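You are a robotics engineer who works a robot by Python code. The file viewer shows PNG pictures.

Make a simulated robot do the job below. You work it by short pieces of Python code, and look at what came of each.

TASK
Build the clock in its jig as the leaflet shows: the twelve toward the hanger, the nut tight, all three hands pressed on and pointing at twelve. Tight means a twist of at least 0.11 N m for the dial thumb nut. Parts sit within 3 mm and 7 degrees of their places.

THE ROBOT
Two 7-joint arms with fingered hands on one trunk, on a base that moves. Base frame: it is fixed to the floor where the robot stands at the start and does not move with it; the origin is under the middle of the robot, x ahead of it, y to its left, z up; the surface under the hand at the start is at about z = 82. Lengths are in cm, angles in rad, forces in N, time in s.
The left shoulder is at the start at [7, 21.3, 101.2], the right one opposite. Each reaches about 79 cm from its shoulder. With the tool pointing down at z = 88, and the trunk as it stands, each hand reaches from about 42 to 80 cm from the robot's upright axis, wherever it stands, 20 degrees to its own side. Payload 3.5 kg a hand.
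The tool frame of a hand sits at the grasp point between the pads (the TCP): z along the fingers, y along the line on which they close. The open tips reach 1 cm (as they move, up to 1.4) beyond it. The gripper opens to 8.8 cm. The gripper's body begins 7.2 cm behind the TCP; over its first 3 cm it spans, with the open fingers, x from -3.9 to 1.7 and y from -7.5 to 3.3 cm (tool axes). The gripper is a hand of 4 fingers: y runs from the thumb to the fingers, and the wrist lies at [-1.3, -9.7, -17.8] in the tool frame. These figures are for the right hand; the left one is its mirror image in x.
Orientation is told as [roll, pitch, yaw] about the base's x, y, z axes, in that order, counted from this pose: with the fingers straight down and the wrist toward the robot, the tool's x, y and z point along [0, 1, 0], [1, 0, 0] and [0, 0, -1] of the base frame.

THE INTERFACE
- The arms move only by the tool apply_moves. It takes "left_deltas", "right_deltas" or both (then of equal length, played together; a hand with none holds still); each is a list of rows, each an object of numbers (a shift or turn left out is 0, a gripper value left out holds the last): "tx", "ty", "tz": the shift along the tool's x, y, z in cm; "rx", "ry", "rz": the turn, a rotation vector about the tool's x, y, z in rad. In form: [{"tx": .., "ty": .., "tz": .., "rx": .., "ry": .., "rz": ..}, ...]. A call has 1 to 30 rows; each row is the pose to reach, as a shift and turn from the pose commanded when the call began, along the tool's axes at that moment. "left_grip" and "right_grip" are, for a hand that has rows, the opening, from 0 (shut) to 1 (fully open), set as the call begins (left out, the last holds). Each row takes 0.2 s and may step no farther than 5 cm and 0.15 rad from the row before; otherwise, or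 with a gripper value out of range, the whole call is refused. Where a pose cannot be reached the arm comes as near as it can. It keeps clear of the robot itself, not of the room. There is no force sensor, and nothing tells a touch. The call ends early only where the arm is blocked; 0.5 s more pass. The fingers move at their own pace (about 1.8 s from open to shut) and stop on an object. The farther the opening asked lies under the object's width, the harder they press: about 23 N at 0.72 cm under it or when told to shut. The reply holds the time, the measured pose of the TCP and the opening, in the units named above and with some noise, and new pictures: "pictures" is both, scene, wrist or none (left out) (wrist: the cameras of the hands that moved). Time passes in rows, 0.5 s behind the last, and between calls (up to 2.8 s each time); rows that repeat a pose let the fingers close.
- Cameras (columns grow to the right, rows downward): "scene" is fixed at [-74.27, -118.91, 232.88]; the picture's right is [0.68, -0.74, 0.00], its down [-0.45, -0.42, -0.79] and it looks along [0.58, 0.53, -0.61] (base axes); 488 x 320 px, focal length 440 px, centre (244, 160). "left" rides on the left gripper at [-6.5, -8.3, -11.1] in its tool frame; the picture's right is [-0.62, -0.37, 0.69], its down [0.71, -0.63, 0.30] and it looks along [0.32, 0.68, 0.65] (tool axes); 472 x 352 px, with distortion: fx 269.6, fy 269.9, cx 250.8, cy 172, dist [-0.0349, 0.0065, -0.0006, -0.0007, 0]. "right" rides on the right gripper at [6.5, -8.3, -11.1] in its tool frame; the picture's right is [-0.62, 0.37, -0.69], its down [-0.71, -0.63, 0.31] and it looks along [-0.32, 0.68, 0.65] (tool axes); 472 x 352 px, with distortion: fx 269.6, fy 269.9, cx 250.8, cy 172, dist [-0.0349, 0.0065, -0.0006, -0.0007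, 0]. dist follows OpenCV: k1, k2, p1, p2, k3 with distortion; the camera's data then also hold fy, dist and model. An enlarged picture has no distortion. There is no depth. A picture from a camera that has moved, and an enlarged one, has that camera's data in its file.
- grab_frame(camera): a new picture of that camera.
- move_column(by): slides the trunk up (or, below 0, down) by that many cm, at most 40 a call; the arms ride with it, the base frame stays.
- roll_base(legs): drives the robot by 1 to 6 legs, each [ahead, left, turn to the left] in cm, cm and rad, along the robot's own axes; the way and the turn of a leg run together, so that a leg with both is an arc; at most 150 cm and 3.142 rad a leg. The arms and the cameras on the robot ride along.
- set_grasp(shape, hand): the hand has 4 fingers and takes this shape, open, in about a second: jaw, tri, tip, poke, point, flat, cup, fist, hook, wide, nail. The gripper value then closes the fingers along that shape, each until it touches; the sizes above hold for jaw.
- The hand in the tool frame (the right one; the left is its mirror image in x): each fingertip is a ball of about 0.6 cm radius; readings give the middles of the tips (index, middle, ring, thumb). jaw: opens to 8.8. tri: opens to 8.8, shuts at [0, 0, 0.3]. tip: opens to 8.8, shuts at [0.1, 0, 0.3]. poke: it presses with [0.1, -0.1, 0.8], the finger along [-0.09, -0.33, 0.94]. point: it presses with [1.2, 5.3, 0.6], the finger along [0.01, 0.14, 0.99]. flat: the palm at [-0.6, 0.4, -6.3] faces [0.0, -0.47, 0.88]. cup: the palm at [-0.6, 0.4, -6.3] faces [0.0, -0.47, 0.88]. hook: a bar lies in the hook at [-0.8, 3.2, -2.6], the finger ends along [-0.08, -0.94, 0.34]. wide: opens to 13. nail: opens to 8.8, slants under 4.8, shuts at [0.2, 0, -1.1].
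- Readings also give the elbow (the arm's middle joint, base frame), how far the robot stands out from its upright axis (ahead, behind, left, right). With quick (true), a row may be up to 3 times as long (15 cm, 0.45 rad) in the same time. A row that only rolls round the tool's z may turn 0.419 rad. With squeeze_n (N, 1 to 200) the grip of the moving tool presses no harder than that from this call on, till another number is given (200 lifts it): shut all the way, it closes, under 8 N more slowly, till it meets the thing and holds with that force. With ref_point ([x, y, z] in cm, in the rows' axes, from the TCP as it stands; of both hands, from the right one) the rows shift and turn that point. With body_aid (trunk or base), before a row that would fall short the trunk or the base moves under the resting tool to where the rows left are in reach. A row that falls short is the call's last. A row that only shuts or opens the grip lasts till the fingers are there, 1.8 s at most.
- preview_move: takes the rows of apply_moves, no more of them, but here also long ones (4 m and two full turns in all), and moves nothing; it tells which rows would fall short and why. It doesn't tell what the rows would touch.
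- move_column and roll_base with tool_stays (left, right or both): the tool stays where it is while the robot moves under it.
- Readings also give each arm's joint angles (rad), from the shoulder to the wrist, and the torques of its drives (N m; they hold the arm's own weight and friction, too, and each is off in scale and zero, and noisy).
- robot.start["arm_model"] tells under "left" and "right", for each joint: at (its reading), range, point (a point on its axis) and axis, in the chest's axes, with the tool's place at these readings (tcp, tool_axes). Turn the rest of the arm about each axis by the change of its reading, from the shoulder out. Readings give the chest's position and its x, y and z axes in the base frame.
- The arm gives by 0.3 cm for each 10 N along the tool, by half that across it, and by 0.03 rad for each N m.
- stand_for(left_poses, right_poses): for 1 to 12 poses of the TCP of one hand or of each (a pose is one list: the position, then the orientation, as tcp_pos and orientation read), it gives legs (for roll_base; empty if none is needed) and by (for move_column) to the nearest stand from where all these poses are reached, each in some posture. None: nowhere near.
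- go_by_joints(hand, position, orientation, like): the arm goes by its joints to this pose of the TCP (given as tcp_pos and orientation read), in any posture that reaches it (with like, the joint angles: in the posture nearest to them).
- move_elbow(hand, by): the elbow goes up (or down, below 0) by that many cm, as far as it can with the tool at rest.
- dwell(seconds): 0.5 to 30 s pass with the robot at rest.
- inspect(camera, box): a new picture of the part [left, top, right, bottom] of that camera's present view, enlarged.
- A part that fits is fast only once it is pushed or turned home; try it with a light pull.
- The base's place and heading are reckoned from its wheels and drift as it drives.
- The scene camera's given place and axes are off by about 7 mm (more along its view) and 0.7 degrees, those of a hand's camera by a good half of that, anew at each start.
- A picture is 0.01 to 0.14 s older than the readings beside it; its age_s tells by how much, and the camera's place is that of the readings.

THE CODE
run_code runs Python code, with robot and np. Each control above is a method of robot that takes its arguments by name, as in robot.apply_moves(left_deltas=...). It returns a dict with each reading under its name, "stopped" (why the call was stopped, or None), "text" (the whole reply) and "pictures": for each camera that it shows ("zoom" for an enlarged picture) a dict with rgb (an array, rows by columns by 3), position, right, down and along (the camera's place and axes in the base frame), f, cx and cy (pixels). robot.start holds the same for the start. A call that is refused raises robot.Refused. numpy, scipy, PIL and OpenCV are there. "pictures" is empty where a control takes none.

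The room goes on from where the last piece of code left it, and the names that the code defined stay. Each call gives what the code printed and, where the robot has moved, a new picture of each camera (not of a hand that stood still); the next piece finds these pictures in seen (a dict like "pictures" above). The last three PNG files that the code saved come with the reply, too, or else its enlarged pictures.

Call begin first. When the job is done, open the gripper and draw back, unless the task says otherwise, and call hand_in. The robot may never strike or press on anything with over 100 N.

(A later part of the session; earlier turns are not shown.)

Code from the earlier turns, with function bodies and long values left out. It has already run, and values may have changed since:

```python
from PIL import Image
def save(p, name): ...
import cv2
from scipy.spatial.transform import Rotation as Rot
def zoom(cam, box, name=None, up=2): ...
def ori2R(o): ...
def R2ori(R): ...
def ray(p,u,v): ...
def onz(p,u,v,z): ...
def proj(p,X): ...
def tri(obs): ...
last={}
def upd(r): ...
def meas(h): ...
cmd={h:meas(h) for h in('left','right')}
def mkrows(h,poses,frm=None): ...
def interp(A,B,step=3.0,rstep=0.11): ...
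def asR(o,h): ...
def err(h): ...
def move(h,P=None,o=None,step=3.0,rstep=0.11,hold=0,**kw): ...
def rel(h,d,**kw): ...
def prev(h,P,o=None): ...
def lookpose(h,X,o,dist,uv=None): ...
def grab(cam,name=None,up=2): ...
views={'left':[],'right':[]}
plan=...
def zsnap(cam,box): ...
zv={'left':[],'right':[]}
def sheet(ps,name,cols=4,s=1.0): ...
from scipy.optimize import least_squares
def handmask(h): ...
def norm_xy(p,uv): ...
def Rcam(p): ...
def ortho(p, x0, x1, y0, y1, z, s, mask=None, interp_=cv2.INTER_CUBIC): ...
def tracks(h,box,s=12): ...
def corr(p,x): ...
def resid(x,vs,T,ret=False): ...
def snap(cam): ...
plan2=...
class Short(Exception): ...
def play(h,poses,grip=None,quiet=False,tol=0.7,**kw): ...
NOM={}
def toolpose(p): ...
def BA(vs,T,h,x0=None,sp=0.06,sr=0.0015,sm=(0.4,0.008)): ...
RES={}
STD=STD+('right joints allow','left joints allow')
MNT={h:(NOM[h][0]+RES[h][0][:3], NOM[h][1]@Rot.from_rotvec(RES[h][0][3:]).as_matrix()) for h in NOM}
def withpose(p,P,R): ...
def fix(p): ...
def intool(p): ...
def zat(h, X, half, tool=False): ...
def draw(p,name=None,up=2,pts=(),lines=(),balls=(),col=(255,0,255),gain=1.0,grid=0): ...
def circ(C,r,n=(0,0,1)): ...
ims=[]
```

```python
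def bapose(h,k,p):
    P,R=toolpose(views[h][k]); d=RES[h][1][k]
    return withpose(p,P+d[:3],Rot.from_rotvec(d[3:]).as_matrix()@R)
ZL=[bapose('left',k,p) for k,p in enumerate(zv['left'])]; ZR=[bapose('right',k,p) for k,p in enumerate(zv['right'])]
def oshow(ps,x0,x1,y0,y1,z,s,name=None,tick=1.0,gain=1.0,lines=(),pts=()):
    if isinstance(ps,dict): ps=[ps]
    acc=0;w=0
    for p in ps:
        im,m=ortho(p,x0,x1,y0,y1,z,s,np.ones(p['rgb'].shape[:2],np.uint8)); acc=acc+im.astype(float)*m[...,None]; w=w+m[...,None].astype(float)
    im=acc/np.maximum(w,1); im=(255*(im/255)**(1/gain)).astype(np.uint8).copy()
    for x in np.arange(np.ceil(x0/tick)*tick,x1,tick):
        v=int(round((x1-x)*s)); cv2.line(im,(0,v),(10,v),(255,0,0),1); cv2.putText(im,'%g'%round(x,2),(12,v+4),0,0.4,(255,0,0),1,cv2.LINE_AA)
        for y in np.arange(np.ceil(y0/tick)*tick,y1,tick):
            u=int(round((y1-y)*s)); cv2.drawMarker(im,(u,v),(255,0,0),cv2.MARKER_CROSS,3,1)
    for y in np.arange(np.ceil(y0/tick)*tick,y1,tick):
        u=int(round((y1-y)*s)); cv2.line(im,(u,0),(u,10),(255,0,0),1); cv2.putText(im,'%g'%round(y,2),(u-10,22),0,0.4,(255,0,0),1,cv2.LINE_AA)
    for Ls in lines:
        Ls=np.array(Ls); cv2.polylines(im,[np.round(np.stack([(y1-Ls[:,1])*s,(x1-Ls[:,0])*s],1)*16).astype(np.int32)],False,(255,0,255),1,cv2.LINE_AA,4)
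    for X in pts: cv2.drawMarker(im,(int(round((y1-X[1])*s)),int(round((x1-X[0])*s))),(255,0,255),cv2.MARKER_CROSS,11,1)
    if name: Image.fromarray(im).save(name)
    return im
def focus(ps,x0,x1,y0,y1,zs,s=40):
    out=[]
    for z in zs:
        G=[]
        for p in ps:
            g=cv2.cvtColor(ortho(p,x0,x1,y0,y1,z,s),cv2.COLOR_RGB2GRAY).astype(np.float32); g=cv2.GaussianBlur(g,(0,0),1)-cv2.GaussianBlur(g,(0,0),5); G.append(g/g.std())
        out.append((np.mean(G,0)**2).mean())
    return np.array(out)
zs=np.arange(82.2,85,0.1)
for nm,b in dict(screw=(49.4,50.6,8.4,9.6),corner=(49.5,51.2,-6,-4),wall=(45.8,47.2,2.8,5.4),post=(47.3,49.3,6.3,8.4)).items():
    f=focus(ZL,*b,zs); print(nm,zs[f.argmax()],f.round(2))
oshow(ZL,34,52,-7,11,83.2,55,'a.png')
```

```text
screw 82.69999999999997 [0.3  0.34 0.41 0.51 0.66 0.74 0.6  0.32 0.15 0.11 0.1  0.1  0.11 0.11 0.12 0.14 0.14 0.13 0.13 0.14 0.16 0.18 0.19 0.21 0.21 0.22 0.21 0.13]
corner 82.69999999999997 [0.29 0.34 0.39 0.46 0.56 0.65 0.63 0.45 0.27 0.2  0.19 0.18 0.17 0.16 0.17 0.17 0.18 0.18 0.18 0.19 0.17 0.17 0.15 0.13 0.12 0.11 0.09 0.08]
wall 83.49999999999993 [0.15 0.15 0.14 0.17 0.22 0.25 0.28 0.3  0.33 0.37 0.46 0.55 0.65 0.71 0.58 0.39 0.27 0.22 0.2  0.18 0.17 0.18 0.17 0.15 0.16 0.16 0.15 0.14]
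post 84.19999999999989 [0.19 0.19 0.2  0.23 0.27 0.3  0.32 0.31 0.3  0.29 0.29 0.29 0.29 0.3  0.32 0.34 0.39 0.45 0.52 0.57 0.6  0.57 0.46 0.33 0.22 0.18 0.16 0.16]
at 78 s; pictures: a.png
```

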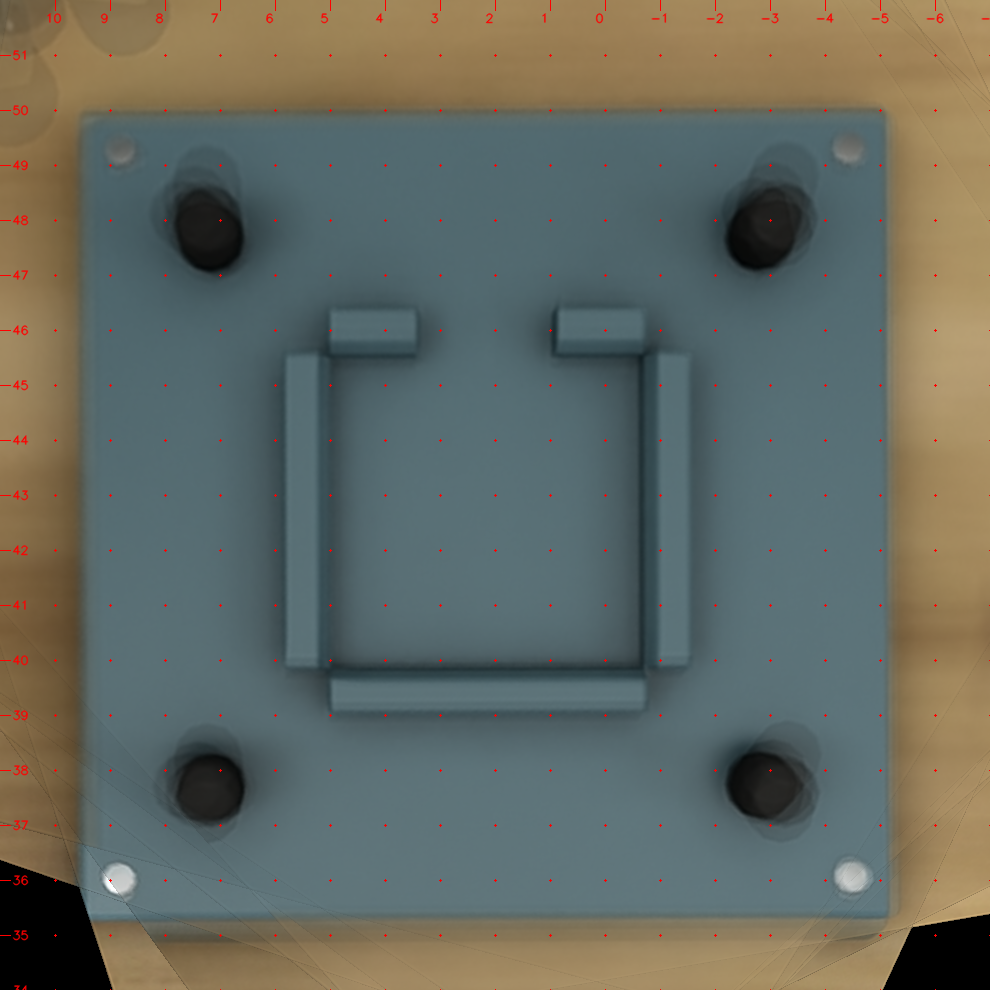

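```python
print(oshow(ZL,38,47.5,-2.5,7,83.5,100,'c.png').shape)
DV=[];MV=[]
def lookat(h,X,o,d,half,uv=None):
    move(h,lookpose(h,X,o,d,uv),o,hold=2); upd(robot.dwell(seconds=0.5)); return zat(h,X,half)
Dc=[54,34,84]
for o,d in(([0,0.55,0],27),([0,-0.15,0],30),([0,0.3,-0.6],28)):
    print(lookpose('left',Dc,o,d)); DV.append(lookat('left',Dc,o,d,110))
Mc=[80,17,83]
for o,d in(([0,0.0,0],30),([0,0.2,0.5],28),([0,0.2,-0.3],28)):
    P=lookpose('left',Mc,o,d); print(P); prev('left',P,o)
sheet(DV,'a.png',cols=2,s=2)
```

```text
(950, 950, 3)
[53.33  39.049 97.137]
left at [53.32, 39.35, 96.9] [-0.002, 0.549, -0.006] open 8.79 err [-0.01   0.301 -0.237] [-0.002 -0.001 -0.005]
[42.936 38.877 95.764]
left at [42.89, 38.99, 95.68] [-0.005, -0.148, -0.002] open 8.79 err [-0.046  0.113 -0.084] [-0.005  0.002 -0.003]
[53.34  40.499 97.51 ]
left at [53.23, 40.55, 97.26] [-0.002, 0.296, -0.599] open 8.79 err [-0.11   0.051 -0.25 ] [-0.004 -0.002  0.002]
[70.819 21.877 96.285]
every row is in reach
[72.743 18.723 96.022]
left hand would fall short: row 1 (row 1: the arm is stretched; short by 3.4 cm and 0.122 rad; no clear posture reaches the last pose from here; it does with the base 10.0 cm ahead and 0.0 to the left; it does with the tool turned by [0.244, -0.454, 0.0] rad about the base axes; with body_aid the robot looks for a place from which the rows are in reach)
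[76.18  23.406 96.022]
left hand would fall short: row 1 (row 1: the arm is stretched; short by 10.6 cm and 0.122 rad; no clear posture reaches the last pose from here; it does with the base 10.0 cm ahead and 0.0 to the left and the trunk moved by 15.0; with body_aid the robot looks for a place from which the rows are in reach)
at 88 s; pictures: scene, left, c.png, a.png
```

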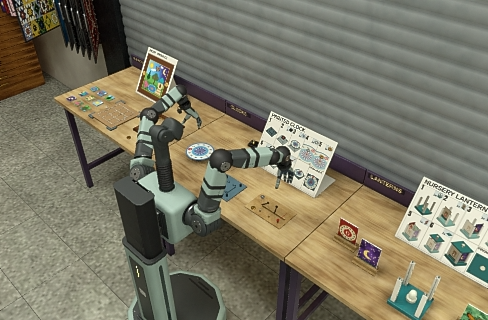

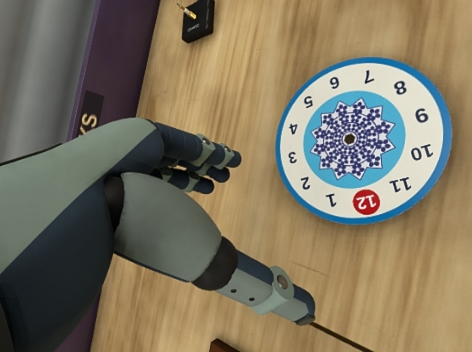

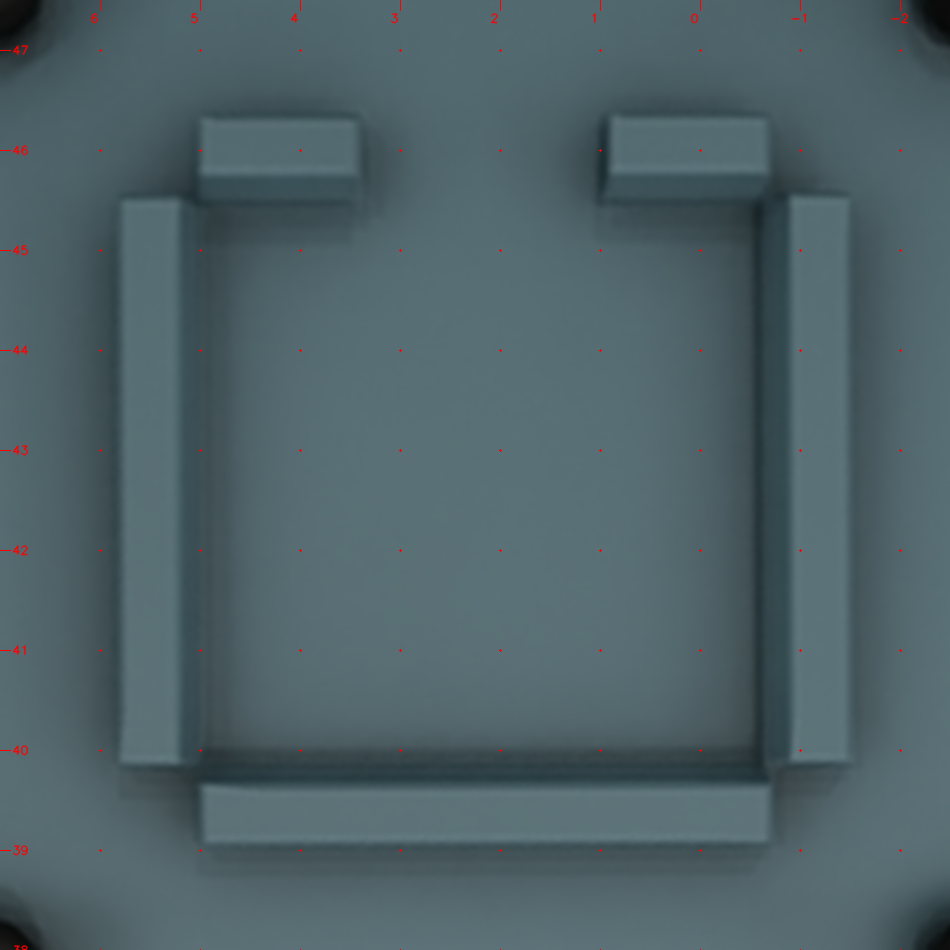

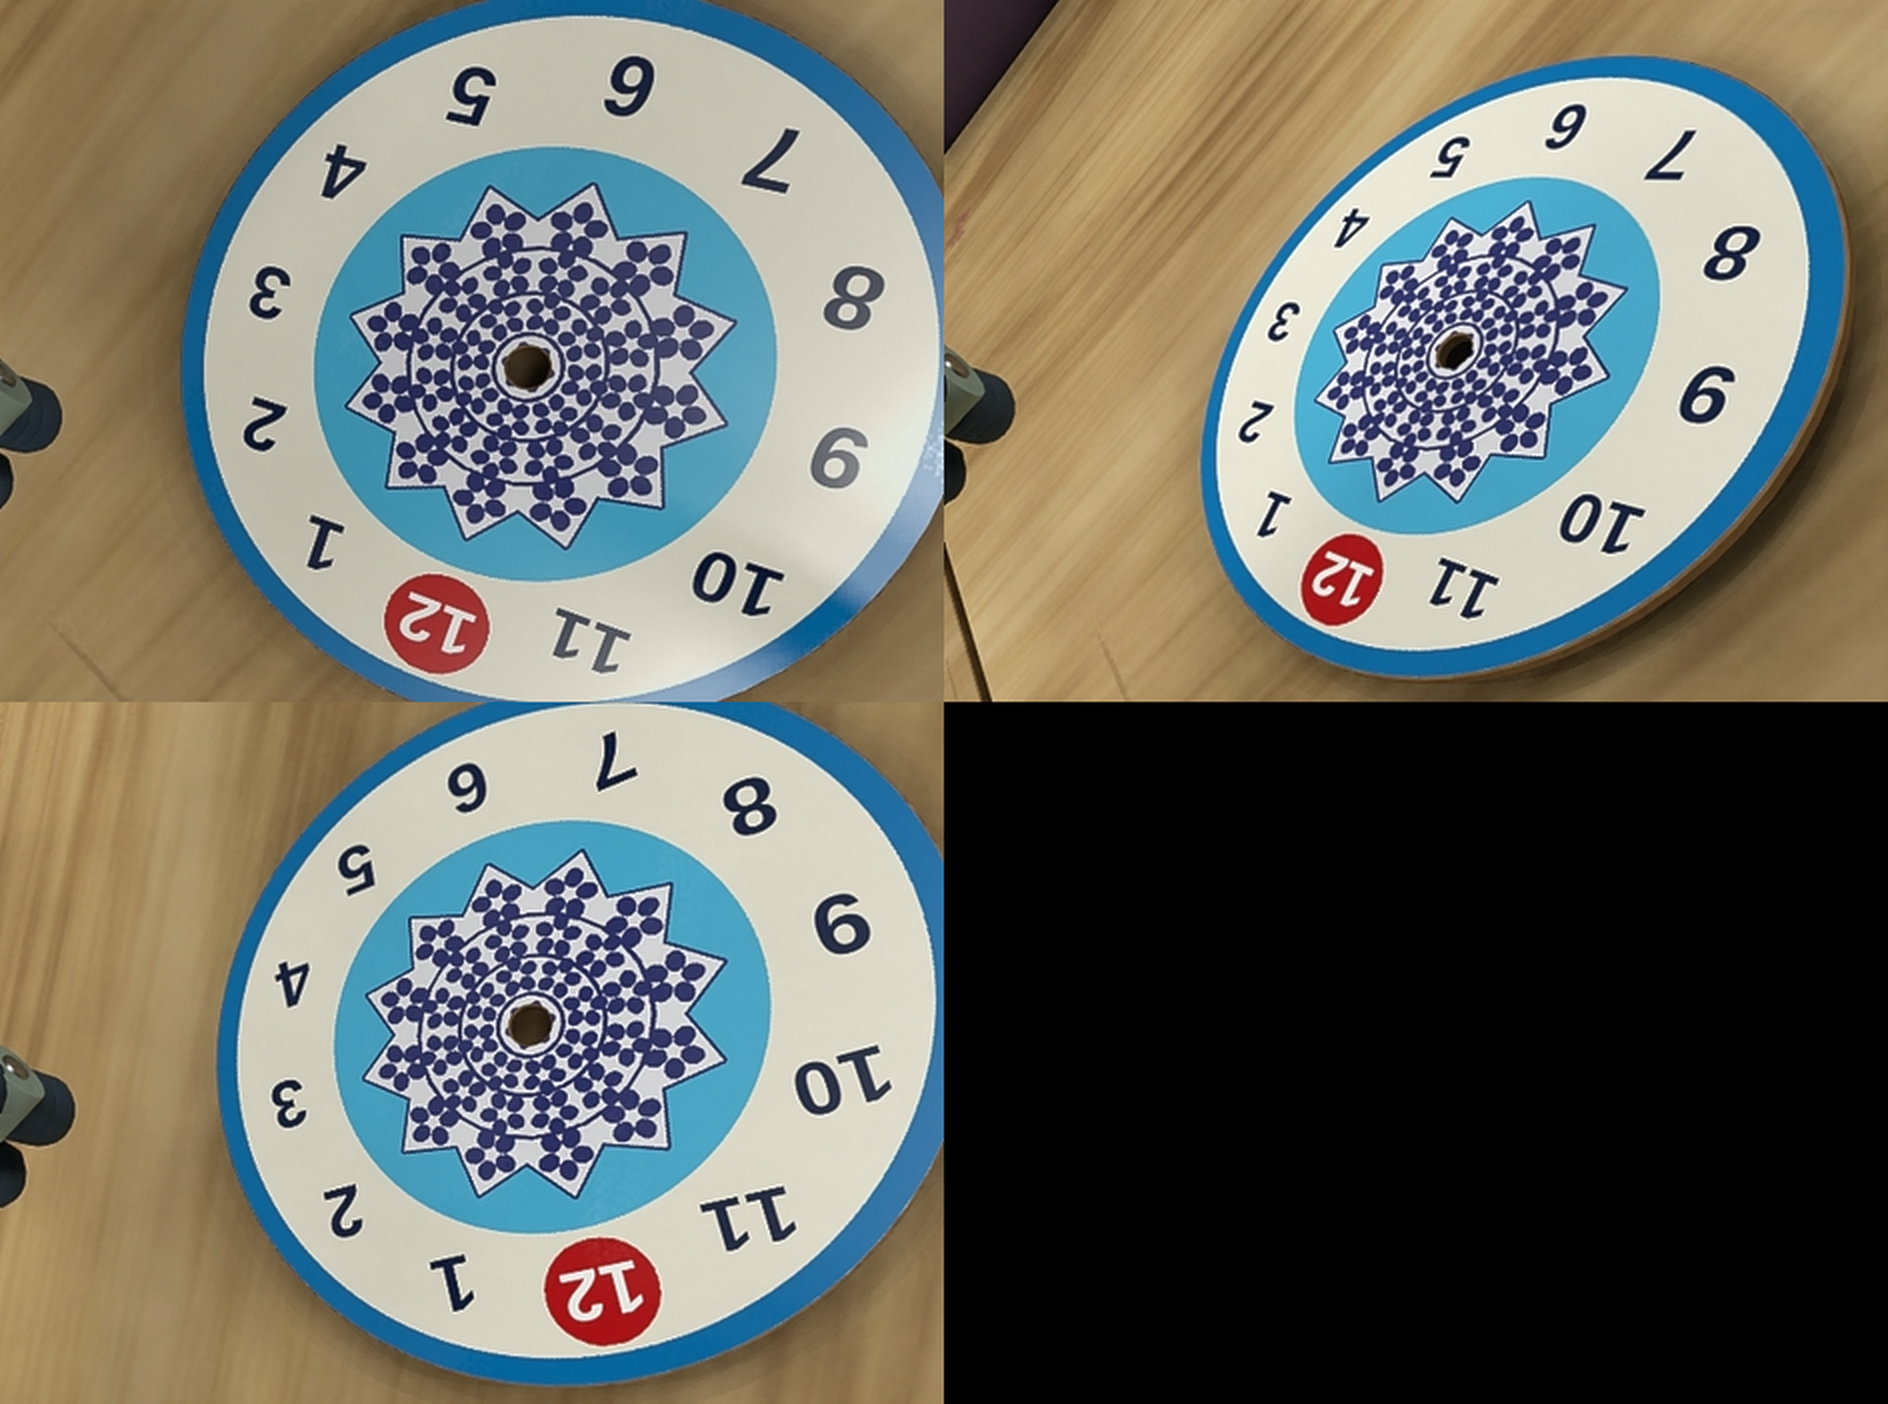

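```python
def sh(p,u,v,k=0,cols=2,s=2):  # pixel in a sheet -> observation
    return (p,((u-(k%cols)*472*s)+0.5)/s-0.5,((v-(k//cols)*p['rgb'].shape[0]*s)+0.5)/s-0.5)
print(DV[0]['rgb'].shape)
C,e=tri([sh(DV[0],529,368,0),sh(DV[1],1455,351,1),sh(DV[2],531,1025,2)]); print(C,e)
T12,e=tri([sh(DV[0],437,623,0),sh(DV[1],1342,579,1),sh(DV[2],602,1291,2)]); print(T12,e, np.degrees(np.arctan2(*(T12-C)[[1,0]])))
oshow(DV,C[0]-9,C[0]+9,C[1]-9,C[1]+9,C[2],50,'a.png')
MV=[]
for o,d in(([0,0.0,0],32),([0,-0.35,0.1],32),([0,-0.2,-0.7],32)):
    P=lookpose('left',Mc,o,d); print(P); r=prev('left',P,o)
    if 'every row' in r['text']: MV.append(lookat('left',Mc,o,d,55))
sheet([draw(p,gain=1.6) for p in MV],'b.png',cols=2)
```

```text
(351, 472, 3)
[52.674 33.212 84.169] [0.11, 0.035, 0.085]
[50.115 38.682 84.129] [0.097, 0.02, 0.09] 115.06916439656081
[69.656 21.763 97.908]
every row is in reach
left at [69.68, 21.79, 97.89] [-0.001, -0.001, -0.006] open 8.79 err [ 0.024  0.027 -0.018] [-0.001 -0.001 -0.006]
[64.77  20.259 93.457]
every row is in reach
left at [64.61, 20.29, 93.6] [-0.008, -0.35, 0.103] open 8.79 err [-0.16   0.031  0.143] [-0.007 -0.001  0.   ]
[73.049 29.082 95.556]
left hand would fall short: row 1 (row 1: the arm is stretched; short by 0.5 cm and 0.035 rad; the last pose is in reach with the trunk moved by 10.0 cm; with body_aid the robot looks for a place from which the rows are in reach)
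at 94 s; pictures: scene, left, a.png, b.png
```

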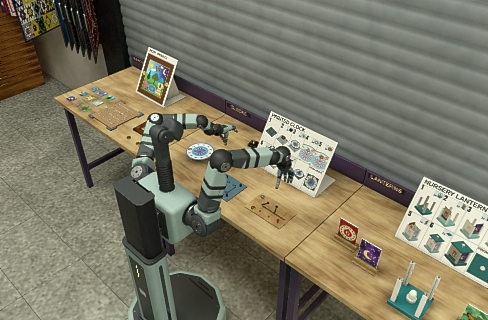

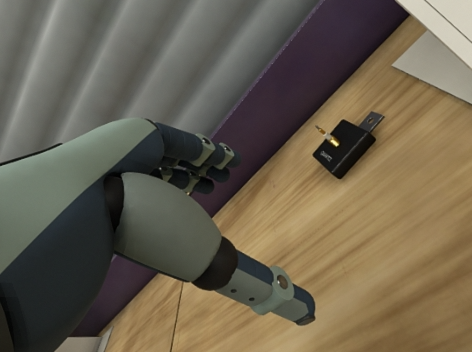

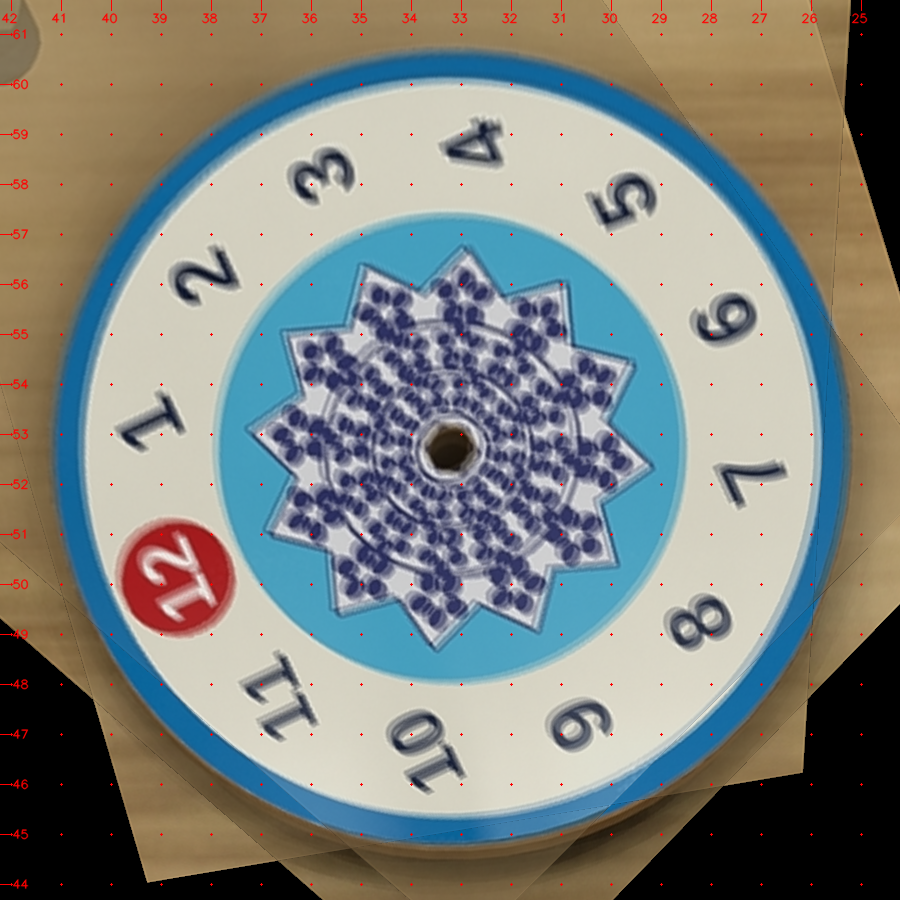

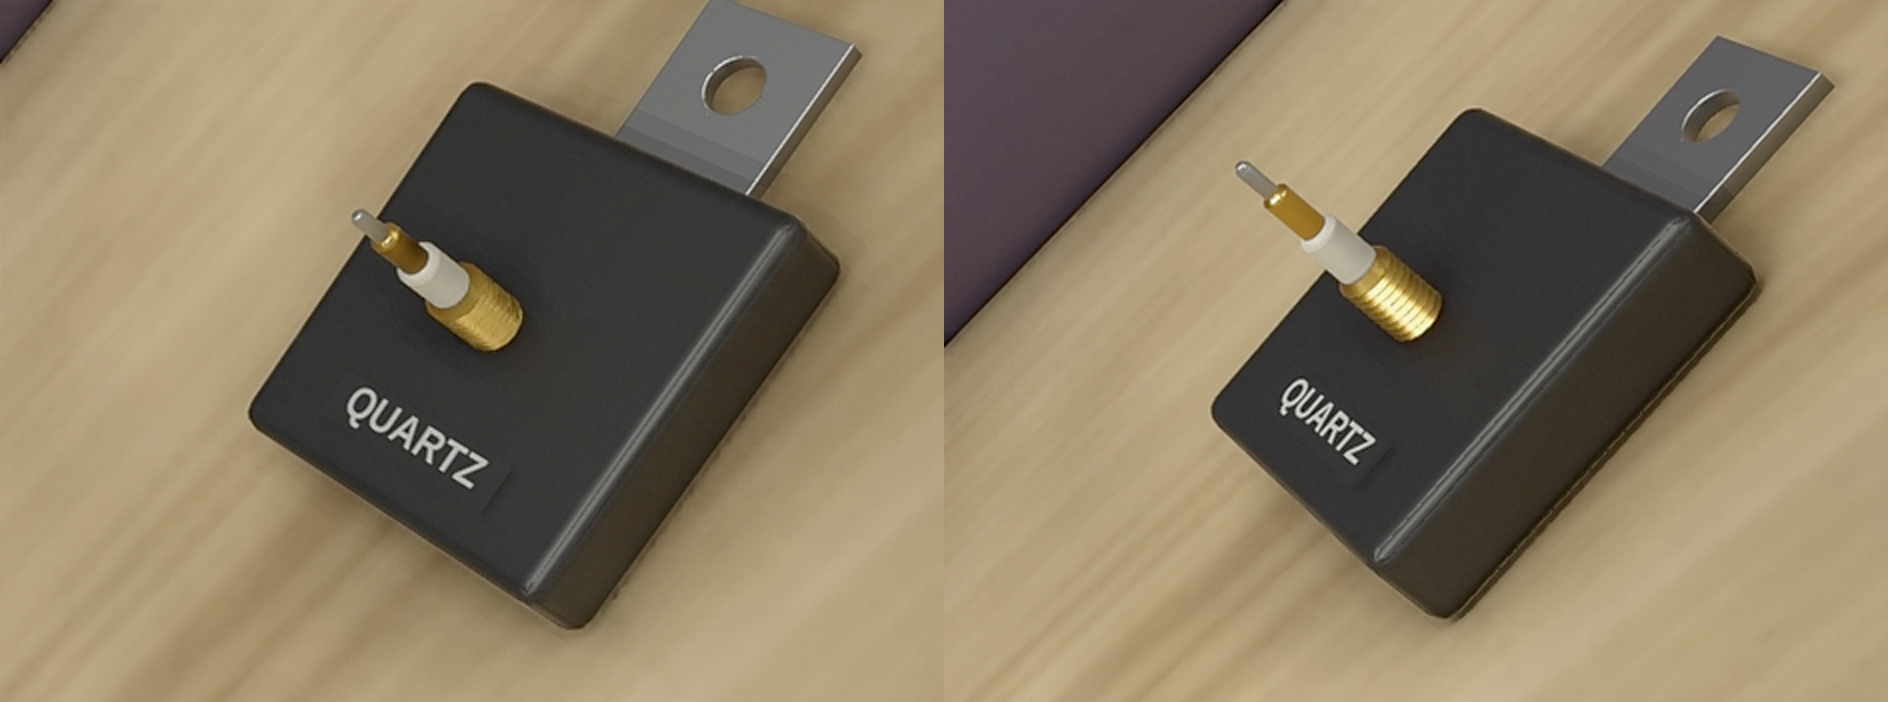

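```python
for nm,a,b in (('tip',(359,215),(1242,167)),('hanger hole',(735,85),(1711,116)),('hanger corner',(852,42),(1822,72)),('Q',(363,406),(1295,392)),('Z',(473,468),(1362,445))):
    print(nm,tri([sh(MV[0],*a,0),sh(MV[1],*b,1)]))
oshow(MV[0],75,87,9,22,83.65,70,'b.png',gain=1.6)
move('left',[55,25,102],[0,0,0])
o=[0,-0.1,1.5]; P=[50,-38,90]; r=prev('right',P,o)
if 'every row' in r['text']:
    move('right',[50,-38,98],o); move('right',P,o,hold=2)
    z=zat('right',[52.7,33.2,83],40); draw(z,'a.png',gain=1.5,up=3); print(z['position'])
```

```text
tip (array([79.462, 16.528, 86.996]), [0.003, 0.003])
hanger hole (array([80.292, 12.4  , 82.346]), [0.004, 0.004])
hanger corner (array([79.521, 11.19 , 82.269]), [0.006, 0.006])
Q (array([79.983, 18.411, 83.719]), [0.021, 0.021])
Z (array([78.082, 17.976, 83.683]), [0.007, 0.007])
left at [55.1, 25.19, 102.11] [-0.002, -0.001, 0.002] open 8.79 err [0.1  0.19 0.11] [-0.002 -0.001  0.002]
every row is in reach
MSG: ["right hand out of reach, approached as far as the arm can: row 12 (row 12: the arm would meet the robot's body; short by 0.3 cm and 0.052 rad)"]
PROBLEM None (array([-0.31,  0.95,  0.47]), array([-0.042,  0.032, -0.141])) [49.69, -37.05, 98.47] [0.026, -0.054, 1.357]
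Traceback (most recent call last):
  File "code18", line 8, in <module>
    move('right',[50,-38,98],o); move('right',P,o,hold=2)
    ~~~~^^^^^^^^^^^^^^^^^^^^^^^
  File "code5", line 41, in move
    return play(h,ps,**kw)
  File "code13", line 15, in play
    print('PROBLEM',r['stopped'],e,last[h+'_tcp_pos'],last[h+'_orientation']); cmd[h]=meas(h); raise Short()
                                                                                               ^^^^^^^^^^^^^
Short
at 99 s; pictures: scene, right, left, b.png
```

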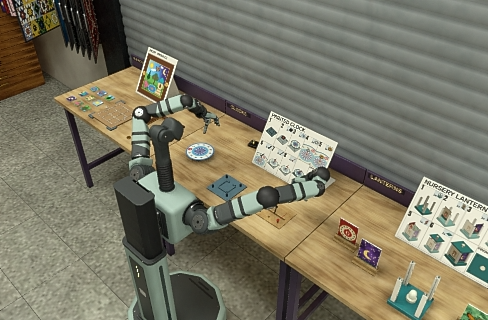

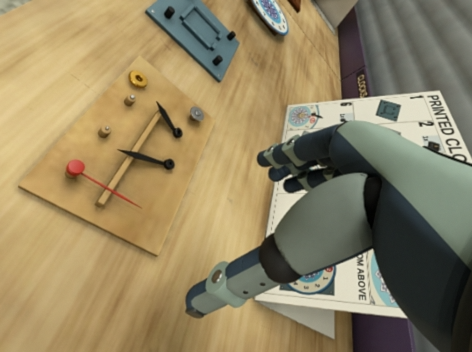

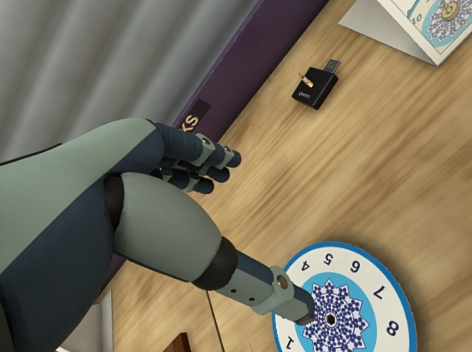

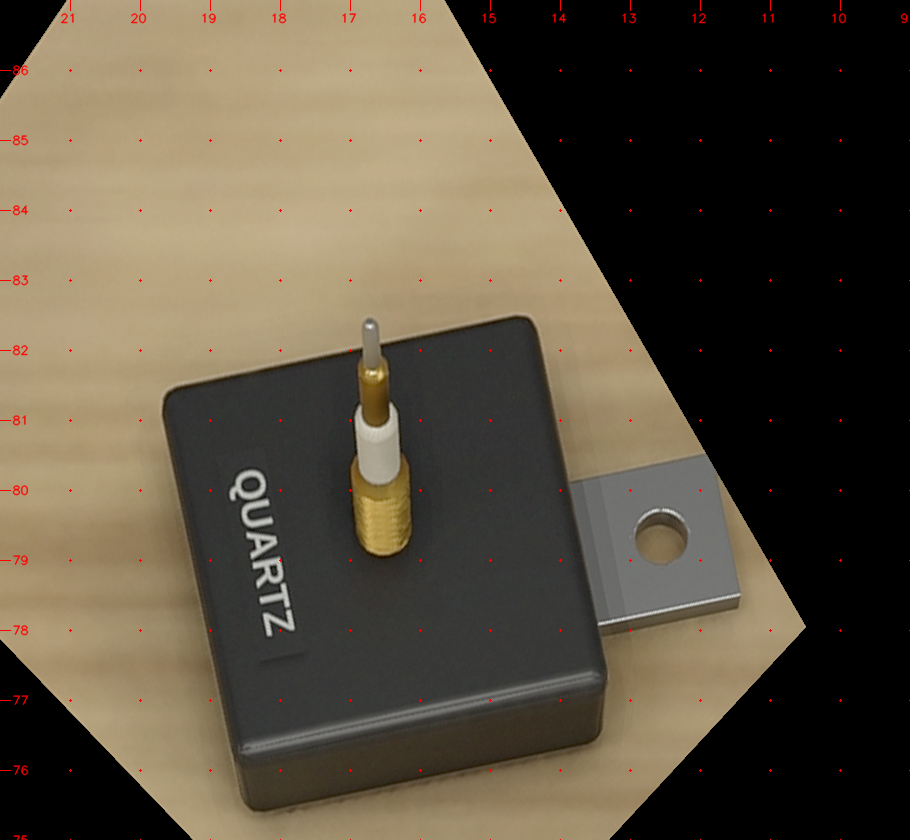

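```python
print(last['right_elbow'],last['right_joint angles'])
r=upd(robot.move_elbow(hand='right',by=15)); print(r['text'])
o=[0,-0.2,1.3]; P=[46,-38,90]; r=prev('right',P,o)
if 'every row' in r['text']:
    move('right',P,o,hold=2); print(last['right_elbow'])
    z=zat('right',[52.7,33.2,83],40); draw(z,'a.png',gain=1.5,up=3); print(z['position'])
```

```text
[21.84, -41.65, 117.5] [2.527, 0.744, -0.023, 1.093, -0.846, -1.436, -0.965]
time_s: 99.9
left_tcp_pos: [55.04, 24.98, 102.03]
left_orientation: [0.0, -0.001, 0.002]
left_opening: 8.79
left_shape: jaw
left_fingertips: [[-0.5, 4.87, 0.19], [0.88, 5.0, 0.31], [2.29, 5.06, 0.06], [-0.06, -5.06, 0.13]]
left_joint angles: [2.494, 0.71, 1.079, 1.581, 1.258, -0.204, -0.716]
left_joint torques: [7.2, -2.71, 4.76, -2.9, -0.76, 0.51, 0.11]
left_elbow: [22.34, 38.88, 119.52]
right_tcp_pos: [49.71, -37.06, 98.44]
right_orientation: [0.026, -0.054, 1.357]
right_opening: 8.76
right_shape: jaw
right_fingertips: [[0.47, 4.88, 0.19], [-0.92, 5.0, 0.32], [-2.29, 4.94, 0.03], [-0.01, -5.07, 0.12]]
right_joint angles: [2.621, 0.742, 0.031, 1.204, -0.307, -1.428, -1.4]
right_joint torques: [8.67, -9.65, 4.01, -4.78, -0.64, 0.15, 0.09]
right_elbow: [20.18, -41.14, 118.69]
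right hand out of reach, approached as far as the arm can: row 1
trunk travel left (down, up): [-57.5, 26.5]
robot x, y, heading: [0.51, -0.04, 0.001]
stands out: [61.5, 26.5, 46.2, 53.6]
chest position: [0.23, -0.04, 101.07]
chest axes: [[1.0, 0.0, -0.003], [0.0, 1.0, 0.0005], [0.003, -0.0005, 1.0]]
every row is in reach
right at [45.91, -38.11, 90.1] [-0.002, -0.2, 1.301] open 8.76 err [-0.09 -0.11  0.1 ] [-0.001 -0.002  0.001]
[17.26, -44.47, 116.6]
[ 36.642 -46.779  99.13 ]
at 101 s; pictures: scene, right, a.png
```

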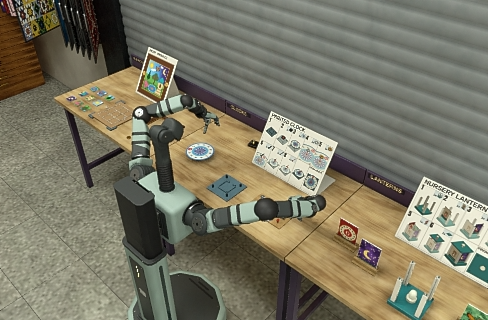

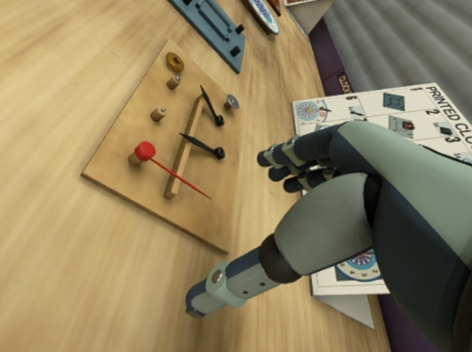

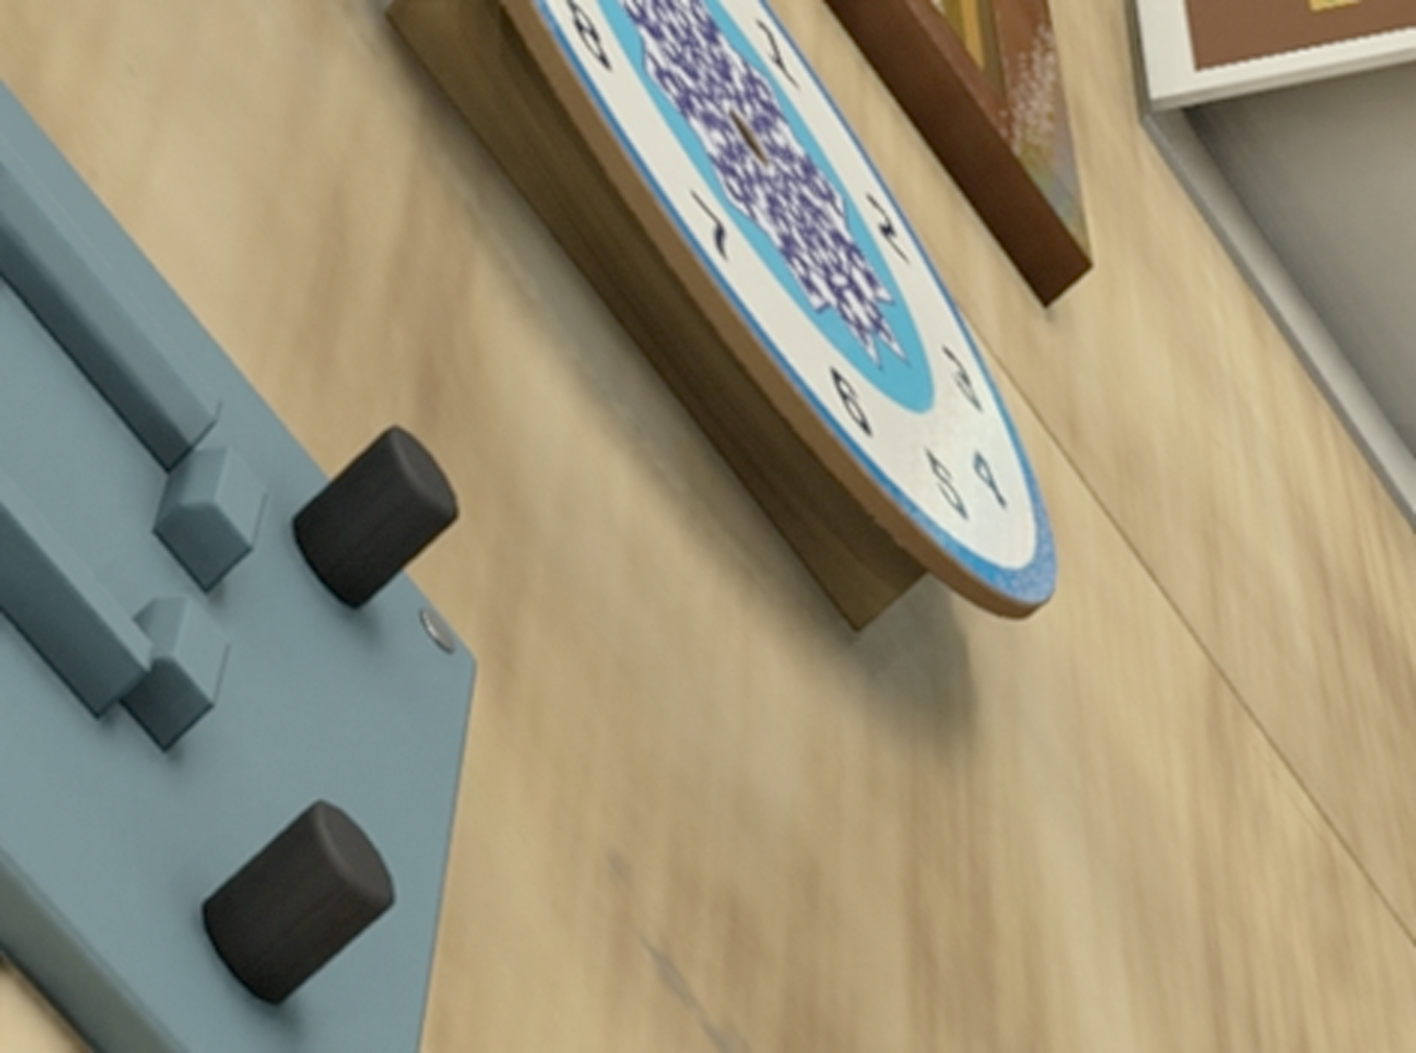

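```python
print(onz(z,858/3,632/3,82.05),onz(z,388/3,14/3,82.05))
draw(z,'c.png',gain=1.5,up=2,lines=[circ([52.67,33.21,84.15],8),circ([52.67,33.21,83.65],8)])
SV=[zat('right',X,45) for X in ([49.5,-20.5,83],[48.5,-26,83],[42,-32.5,84],[42,-20,83.5])]
sheet([draw(p,gain=1.4) for p in SV],'a.png',cols=2)
oshow(ZR,38,54,-36,-13,83.3,60,'b.png',gain=1.3);
```

```text
[58.039 27.692 82.05 ] [47.311 27.912 82.05 ]
at 101 s; pictures: c.png, a.png, b.png
```

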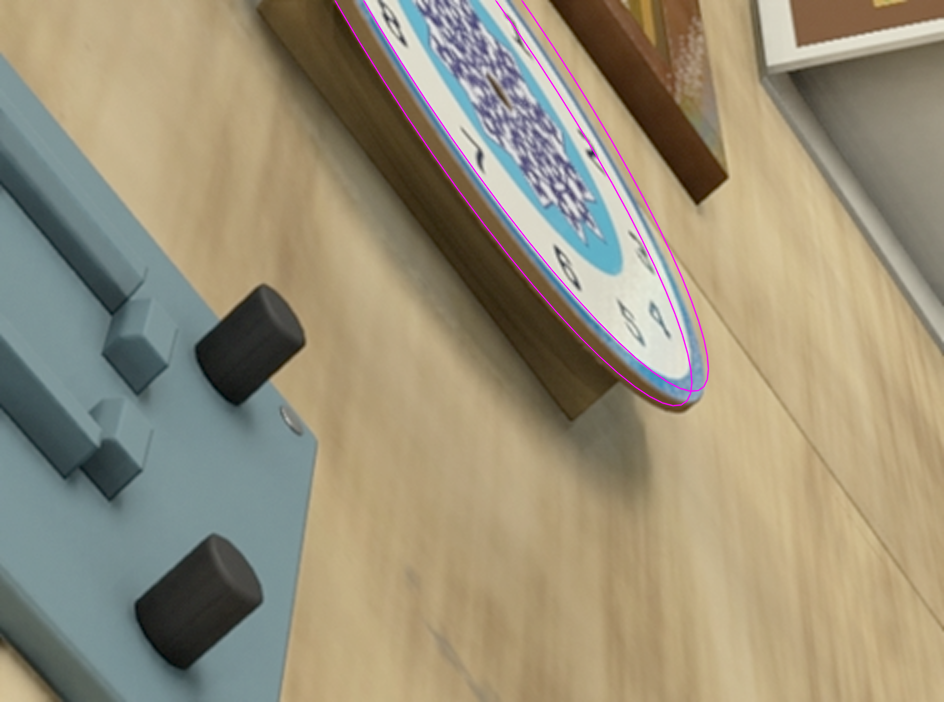

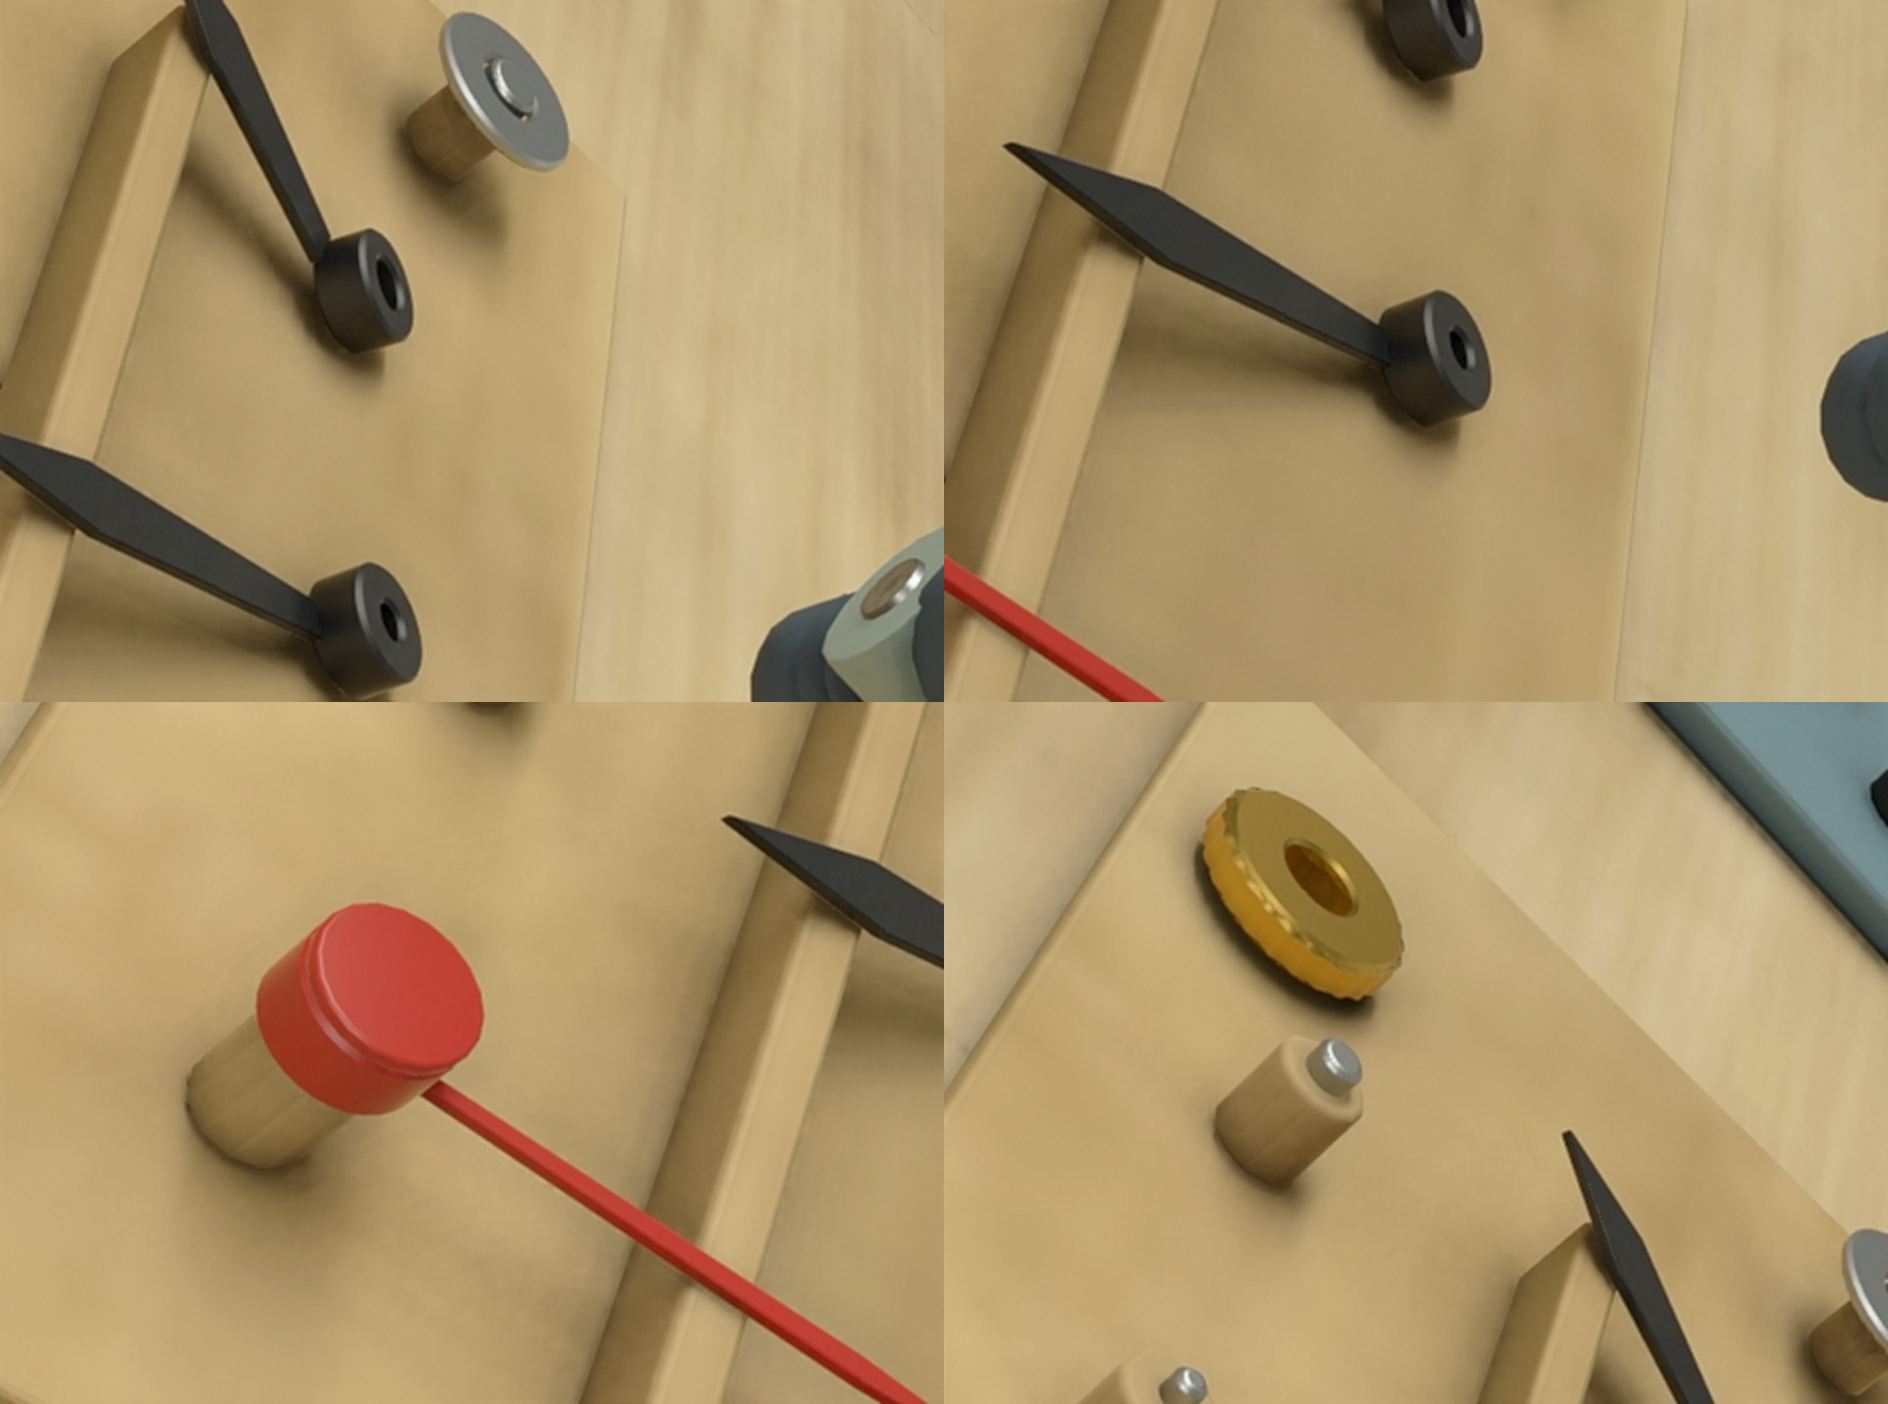

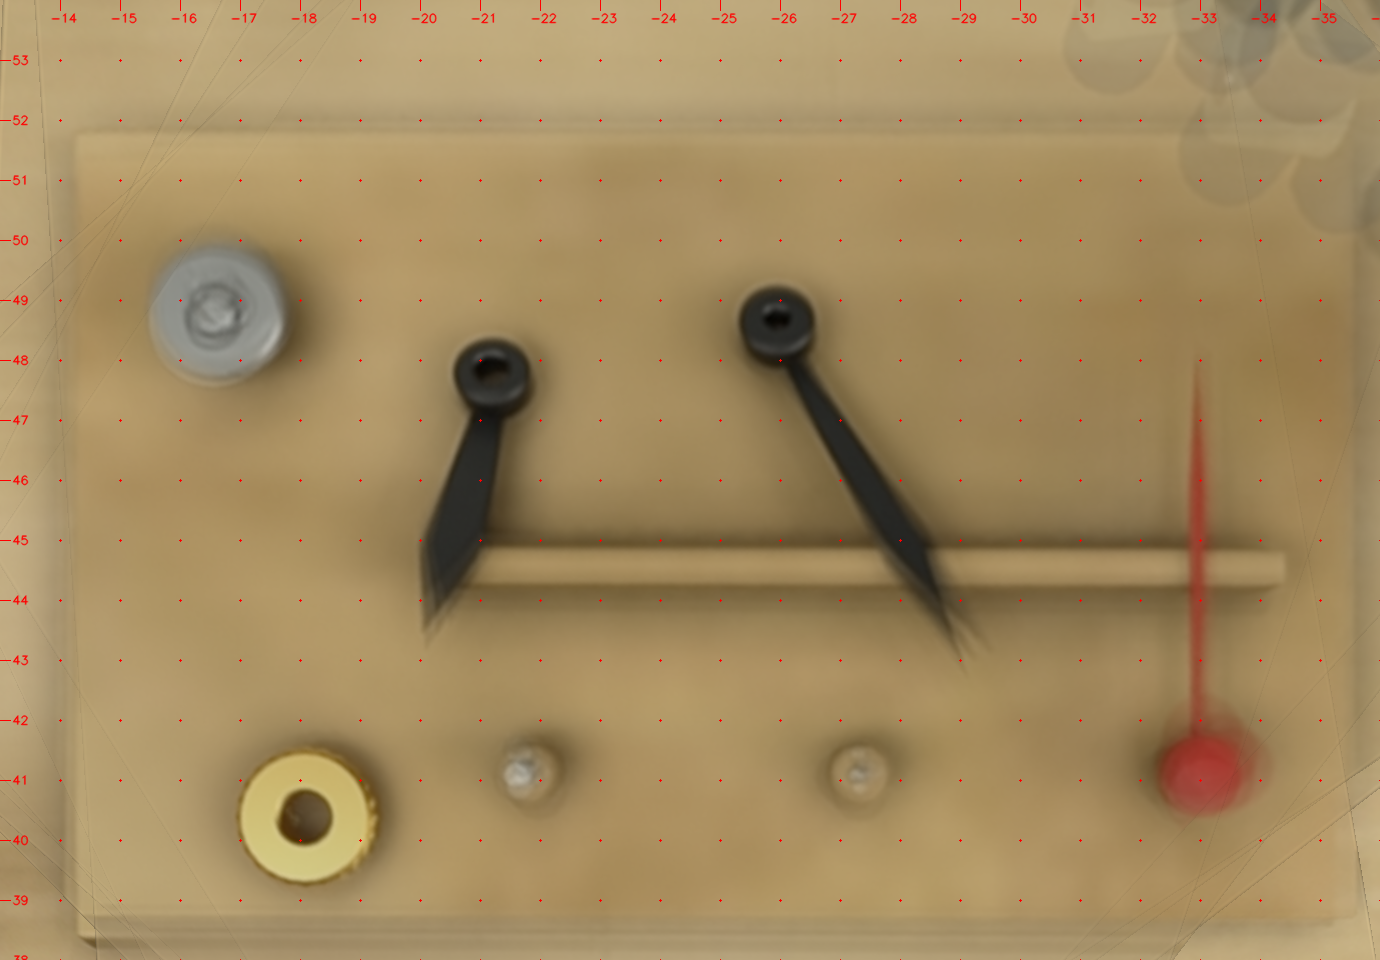

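```python
move('right',[42,-36,101],[0,0,0.4])
move('left',[58,20,100],[0,0,0.197])
print(robot.stand_for(left_poses=[[79.5,16.5,83.3,0,0,0.197],[79.5,16.5,90,0,0,0.197]])['text'])
def resync():
    for h in('left','right'): cmd[h]=meas(h)
r=upd(robot.roll_base(legs=[[10,0,0]])); print(r['text']); upd(robot.dwell(seconds=1)); resync()
prev('left',[79.5,16.5,83.3],[0,0,0.197]);
```

```text
right at [41.96, -35.89, 100.92] [0.005, -0.006, 0.403] open 8.76 err [-0.04  0.11 -0.08] [ 0.007 -0.004  0.003]
left at [57.92, 20.24, 99.86] [-0.006, -0.001, 0.198] open 8.79 err [-0.08  0.24 -0.14] [-0.006 -0.002  0.001]
legs: [[22.5, 0.0, 0.0]]
by: 0.0
time_s: 106.7
left_tcp_pos: [67.75, 20.32, 99.85]
left_orientation: [-0.006, -0.002, 0.198]
left_opening: 8.79
left_shape: jaw
left_fingertips: [[-0.5, 4.87, 0.19], [0.88, 5.0, 0.31], [2.29, 5.06, 0.06], [-0.06, -5.06, 0.13]]
left_joint angles: [2.438, 0.478, 1.002, 1.508, 1.218, -0.169, -0.403]
left_joint torques: [8.93, -0.39, 4.22, -2.68, -0.49, 0.68, 0.15]
left_elbow: [35.48, 32.57, 120.85]
right_tcp_pos: [51.8, -36.0, 101.08]
right_orientation: [-0.001, -0.002, 0.405]
right_opening: 8.76
right_shape: jaw
right_fingertips: [[0.47, 4.88, 0.19], [-0.92, 5.0, 0.32], [-2.29, 4.94, 0.03], [-0.01, -5.07, 0.12]]
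right_joint angles: [2.972, 0.049, -0.88, 1.932, -0.909, -0.59, -0.562]
right_joint torques: [5.36, -5.54, -0.74, -5.75, -0.51, 0.43, -0.01]
right_elbow: [23.39, -24.79, 129.85]
trunk travel left (down, up): [-57.5, 26.5]
robot x, y, heading: [9.66, -0.16, 0.005]
stands out: [64.1, 26.5, 40.4, 46.2]
chest position: [10.21, -0.02, 101.28]
chest axes: [[1.0, 0.0012, -0.0024], [-0.0012, 1.0, 0.0003], [0.0024, -0.0003, 1.0]]
every row is in reach
at 108 s; pictures: scene, right, left
```

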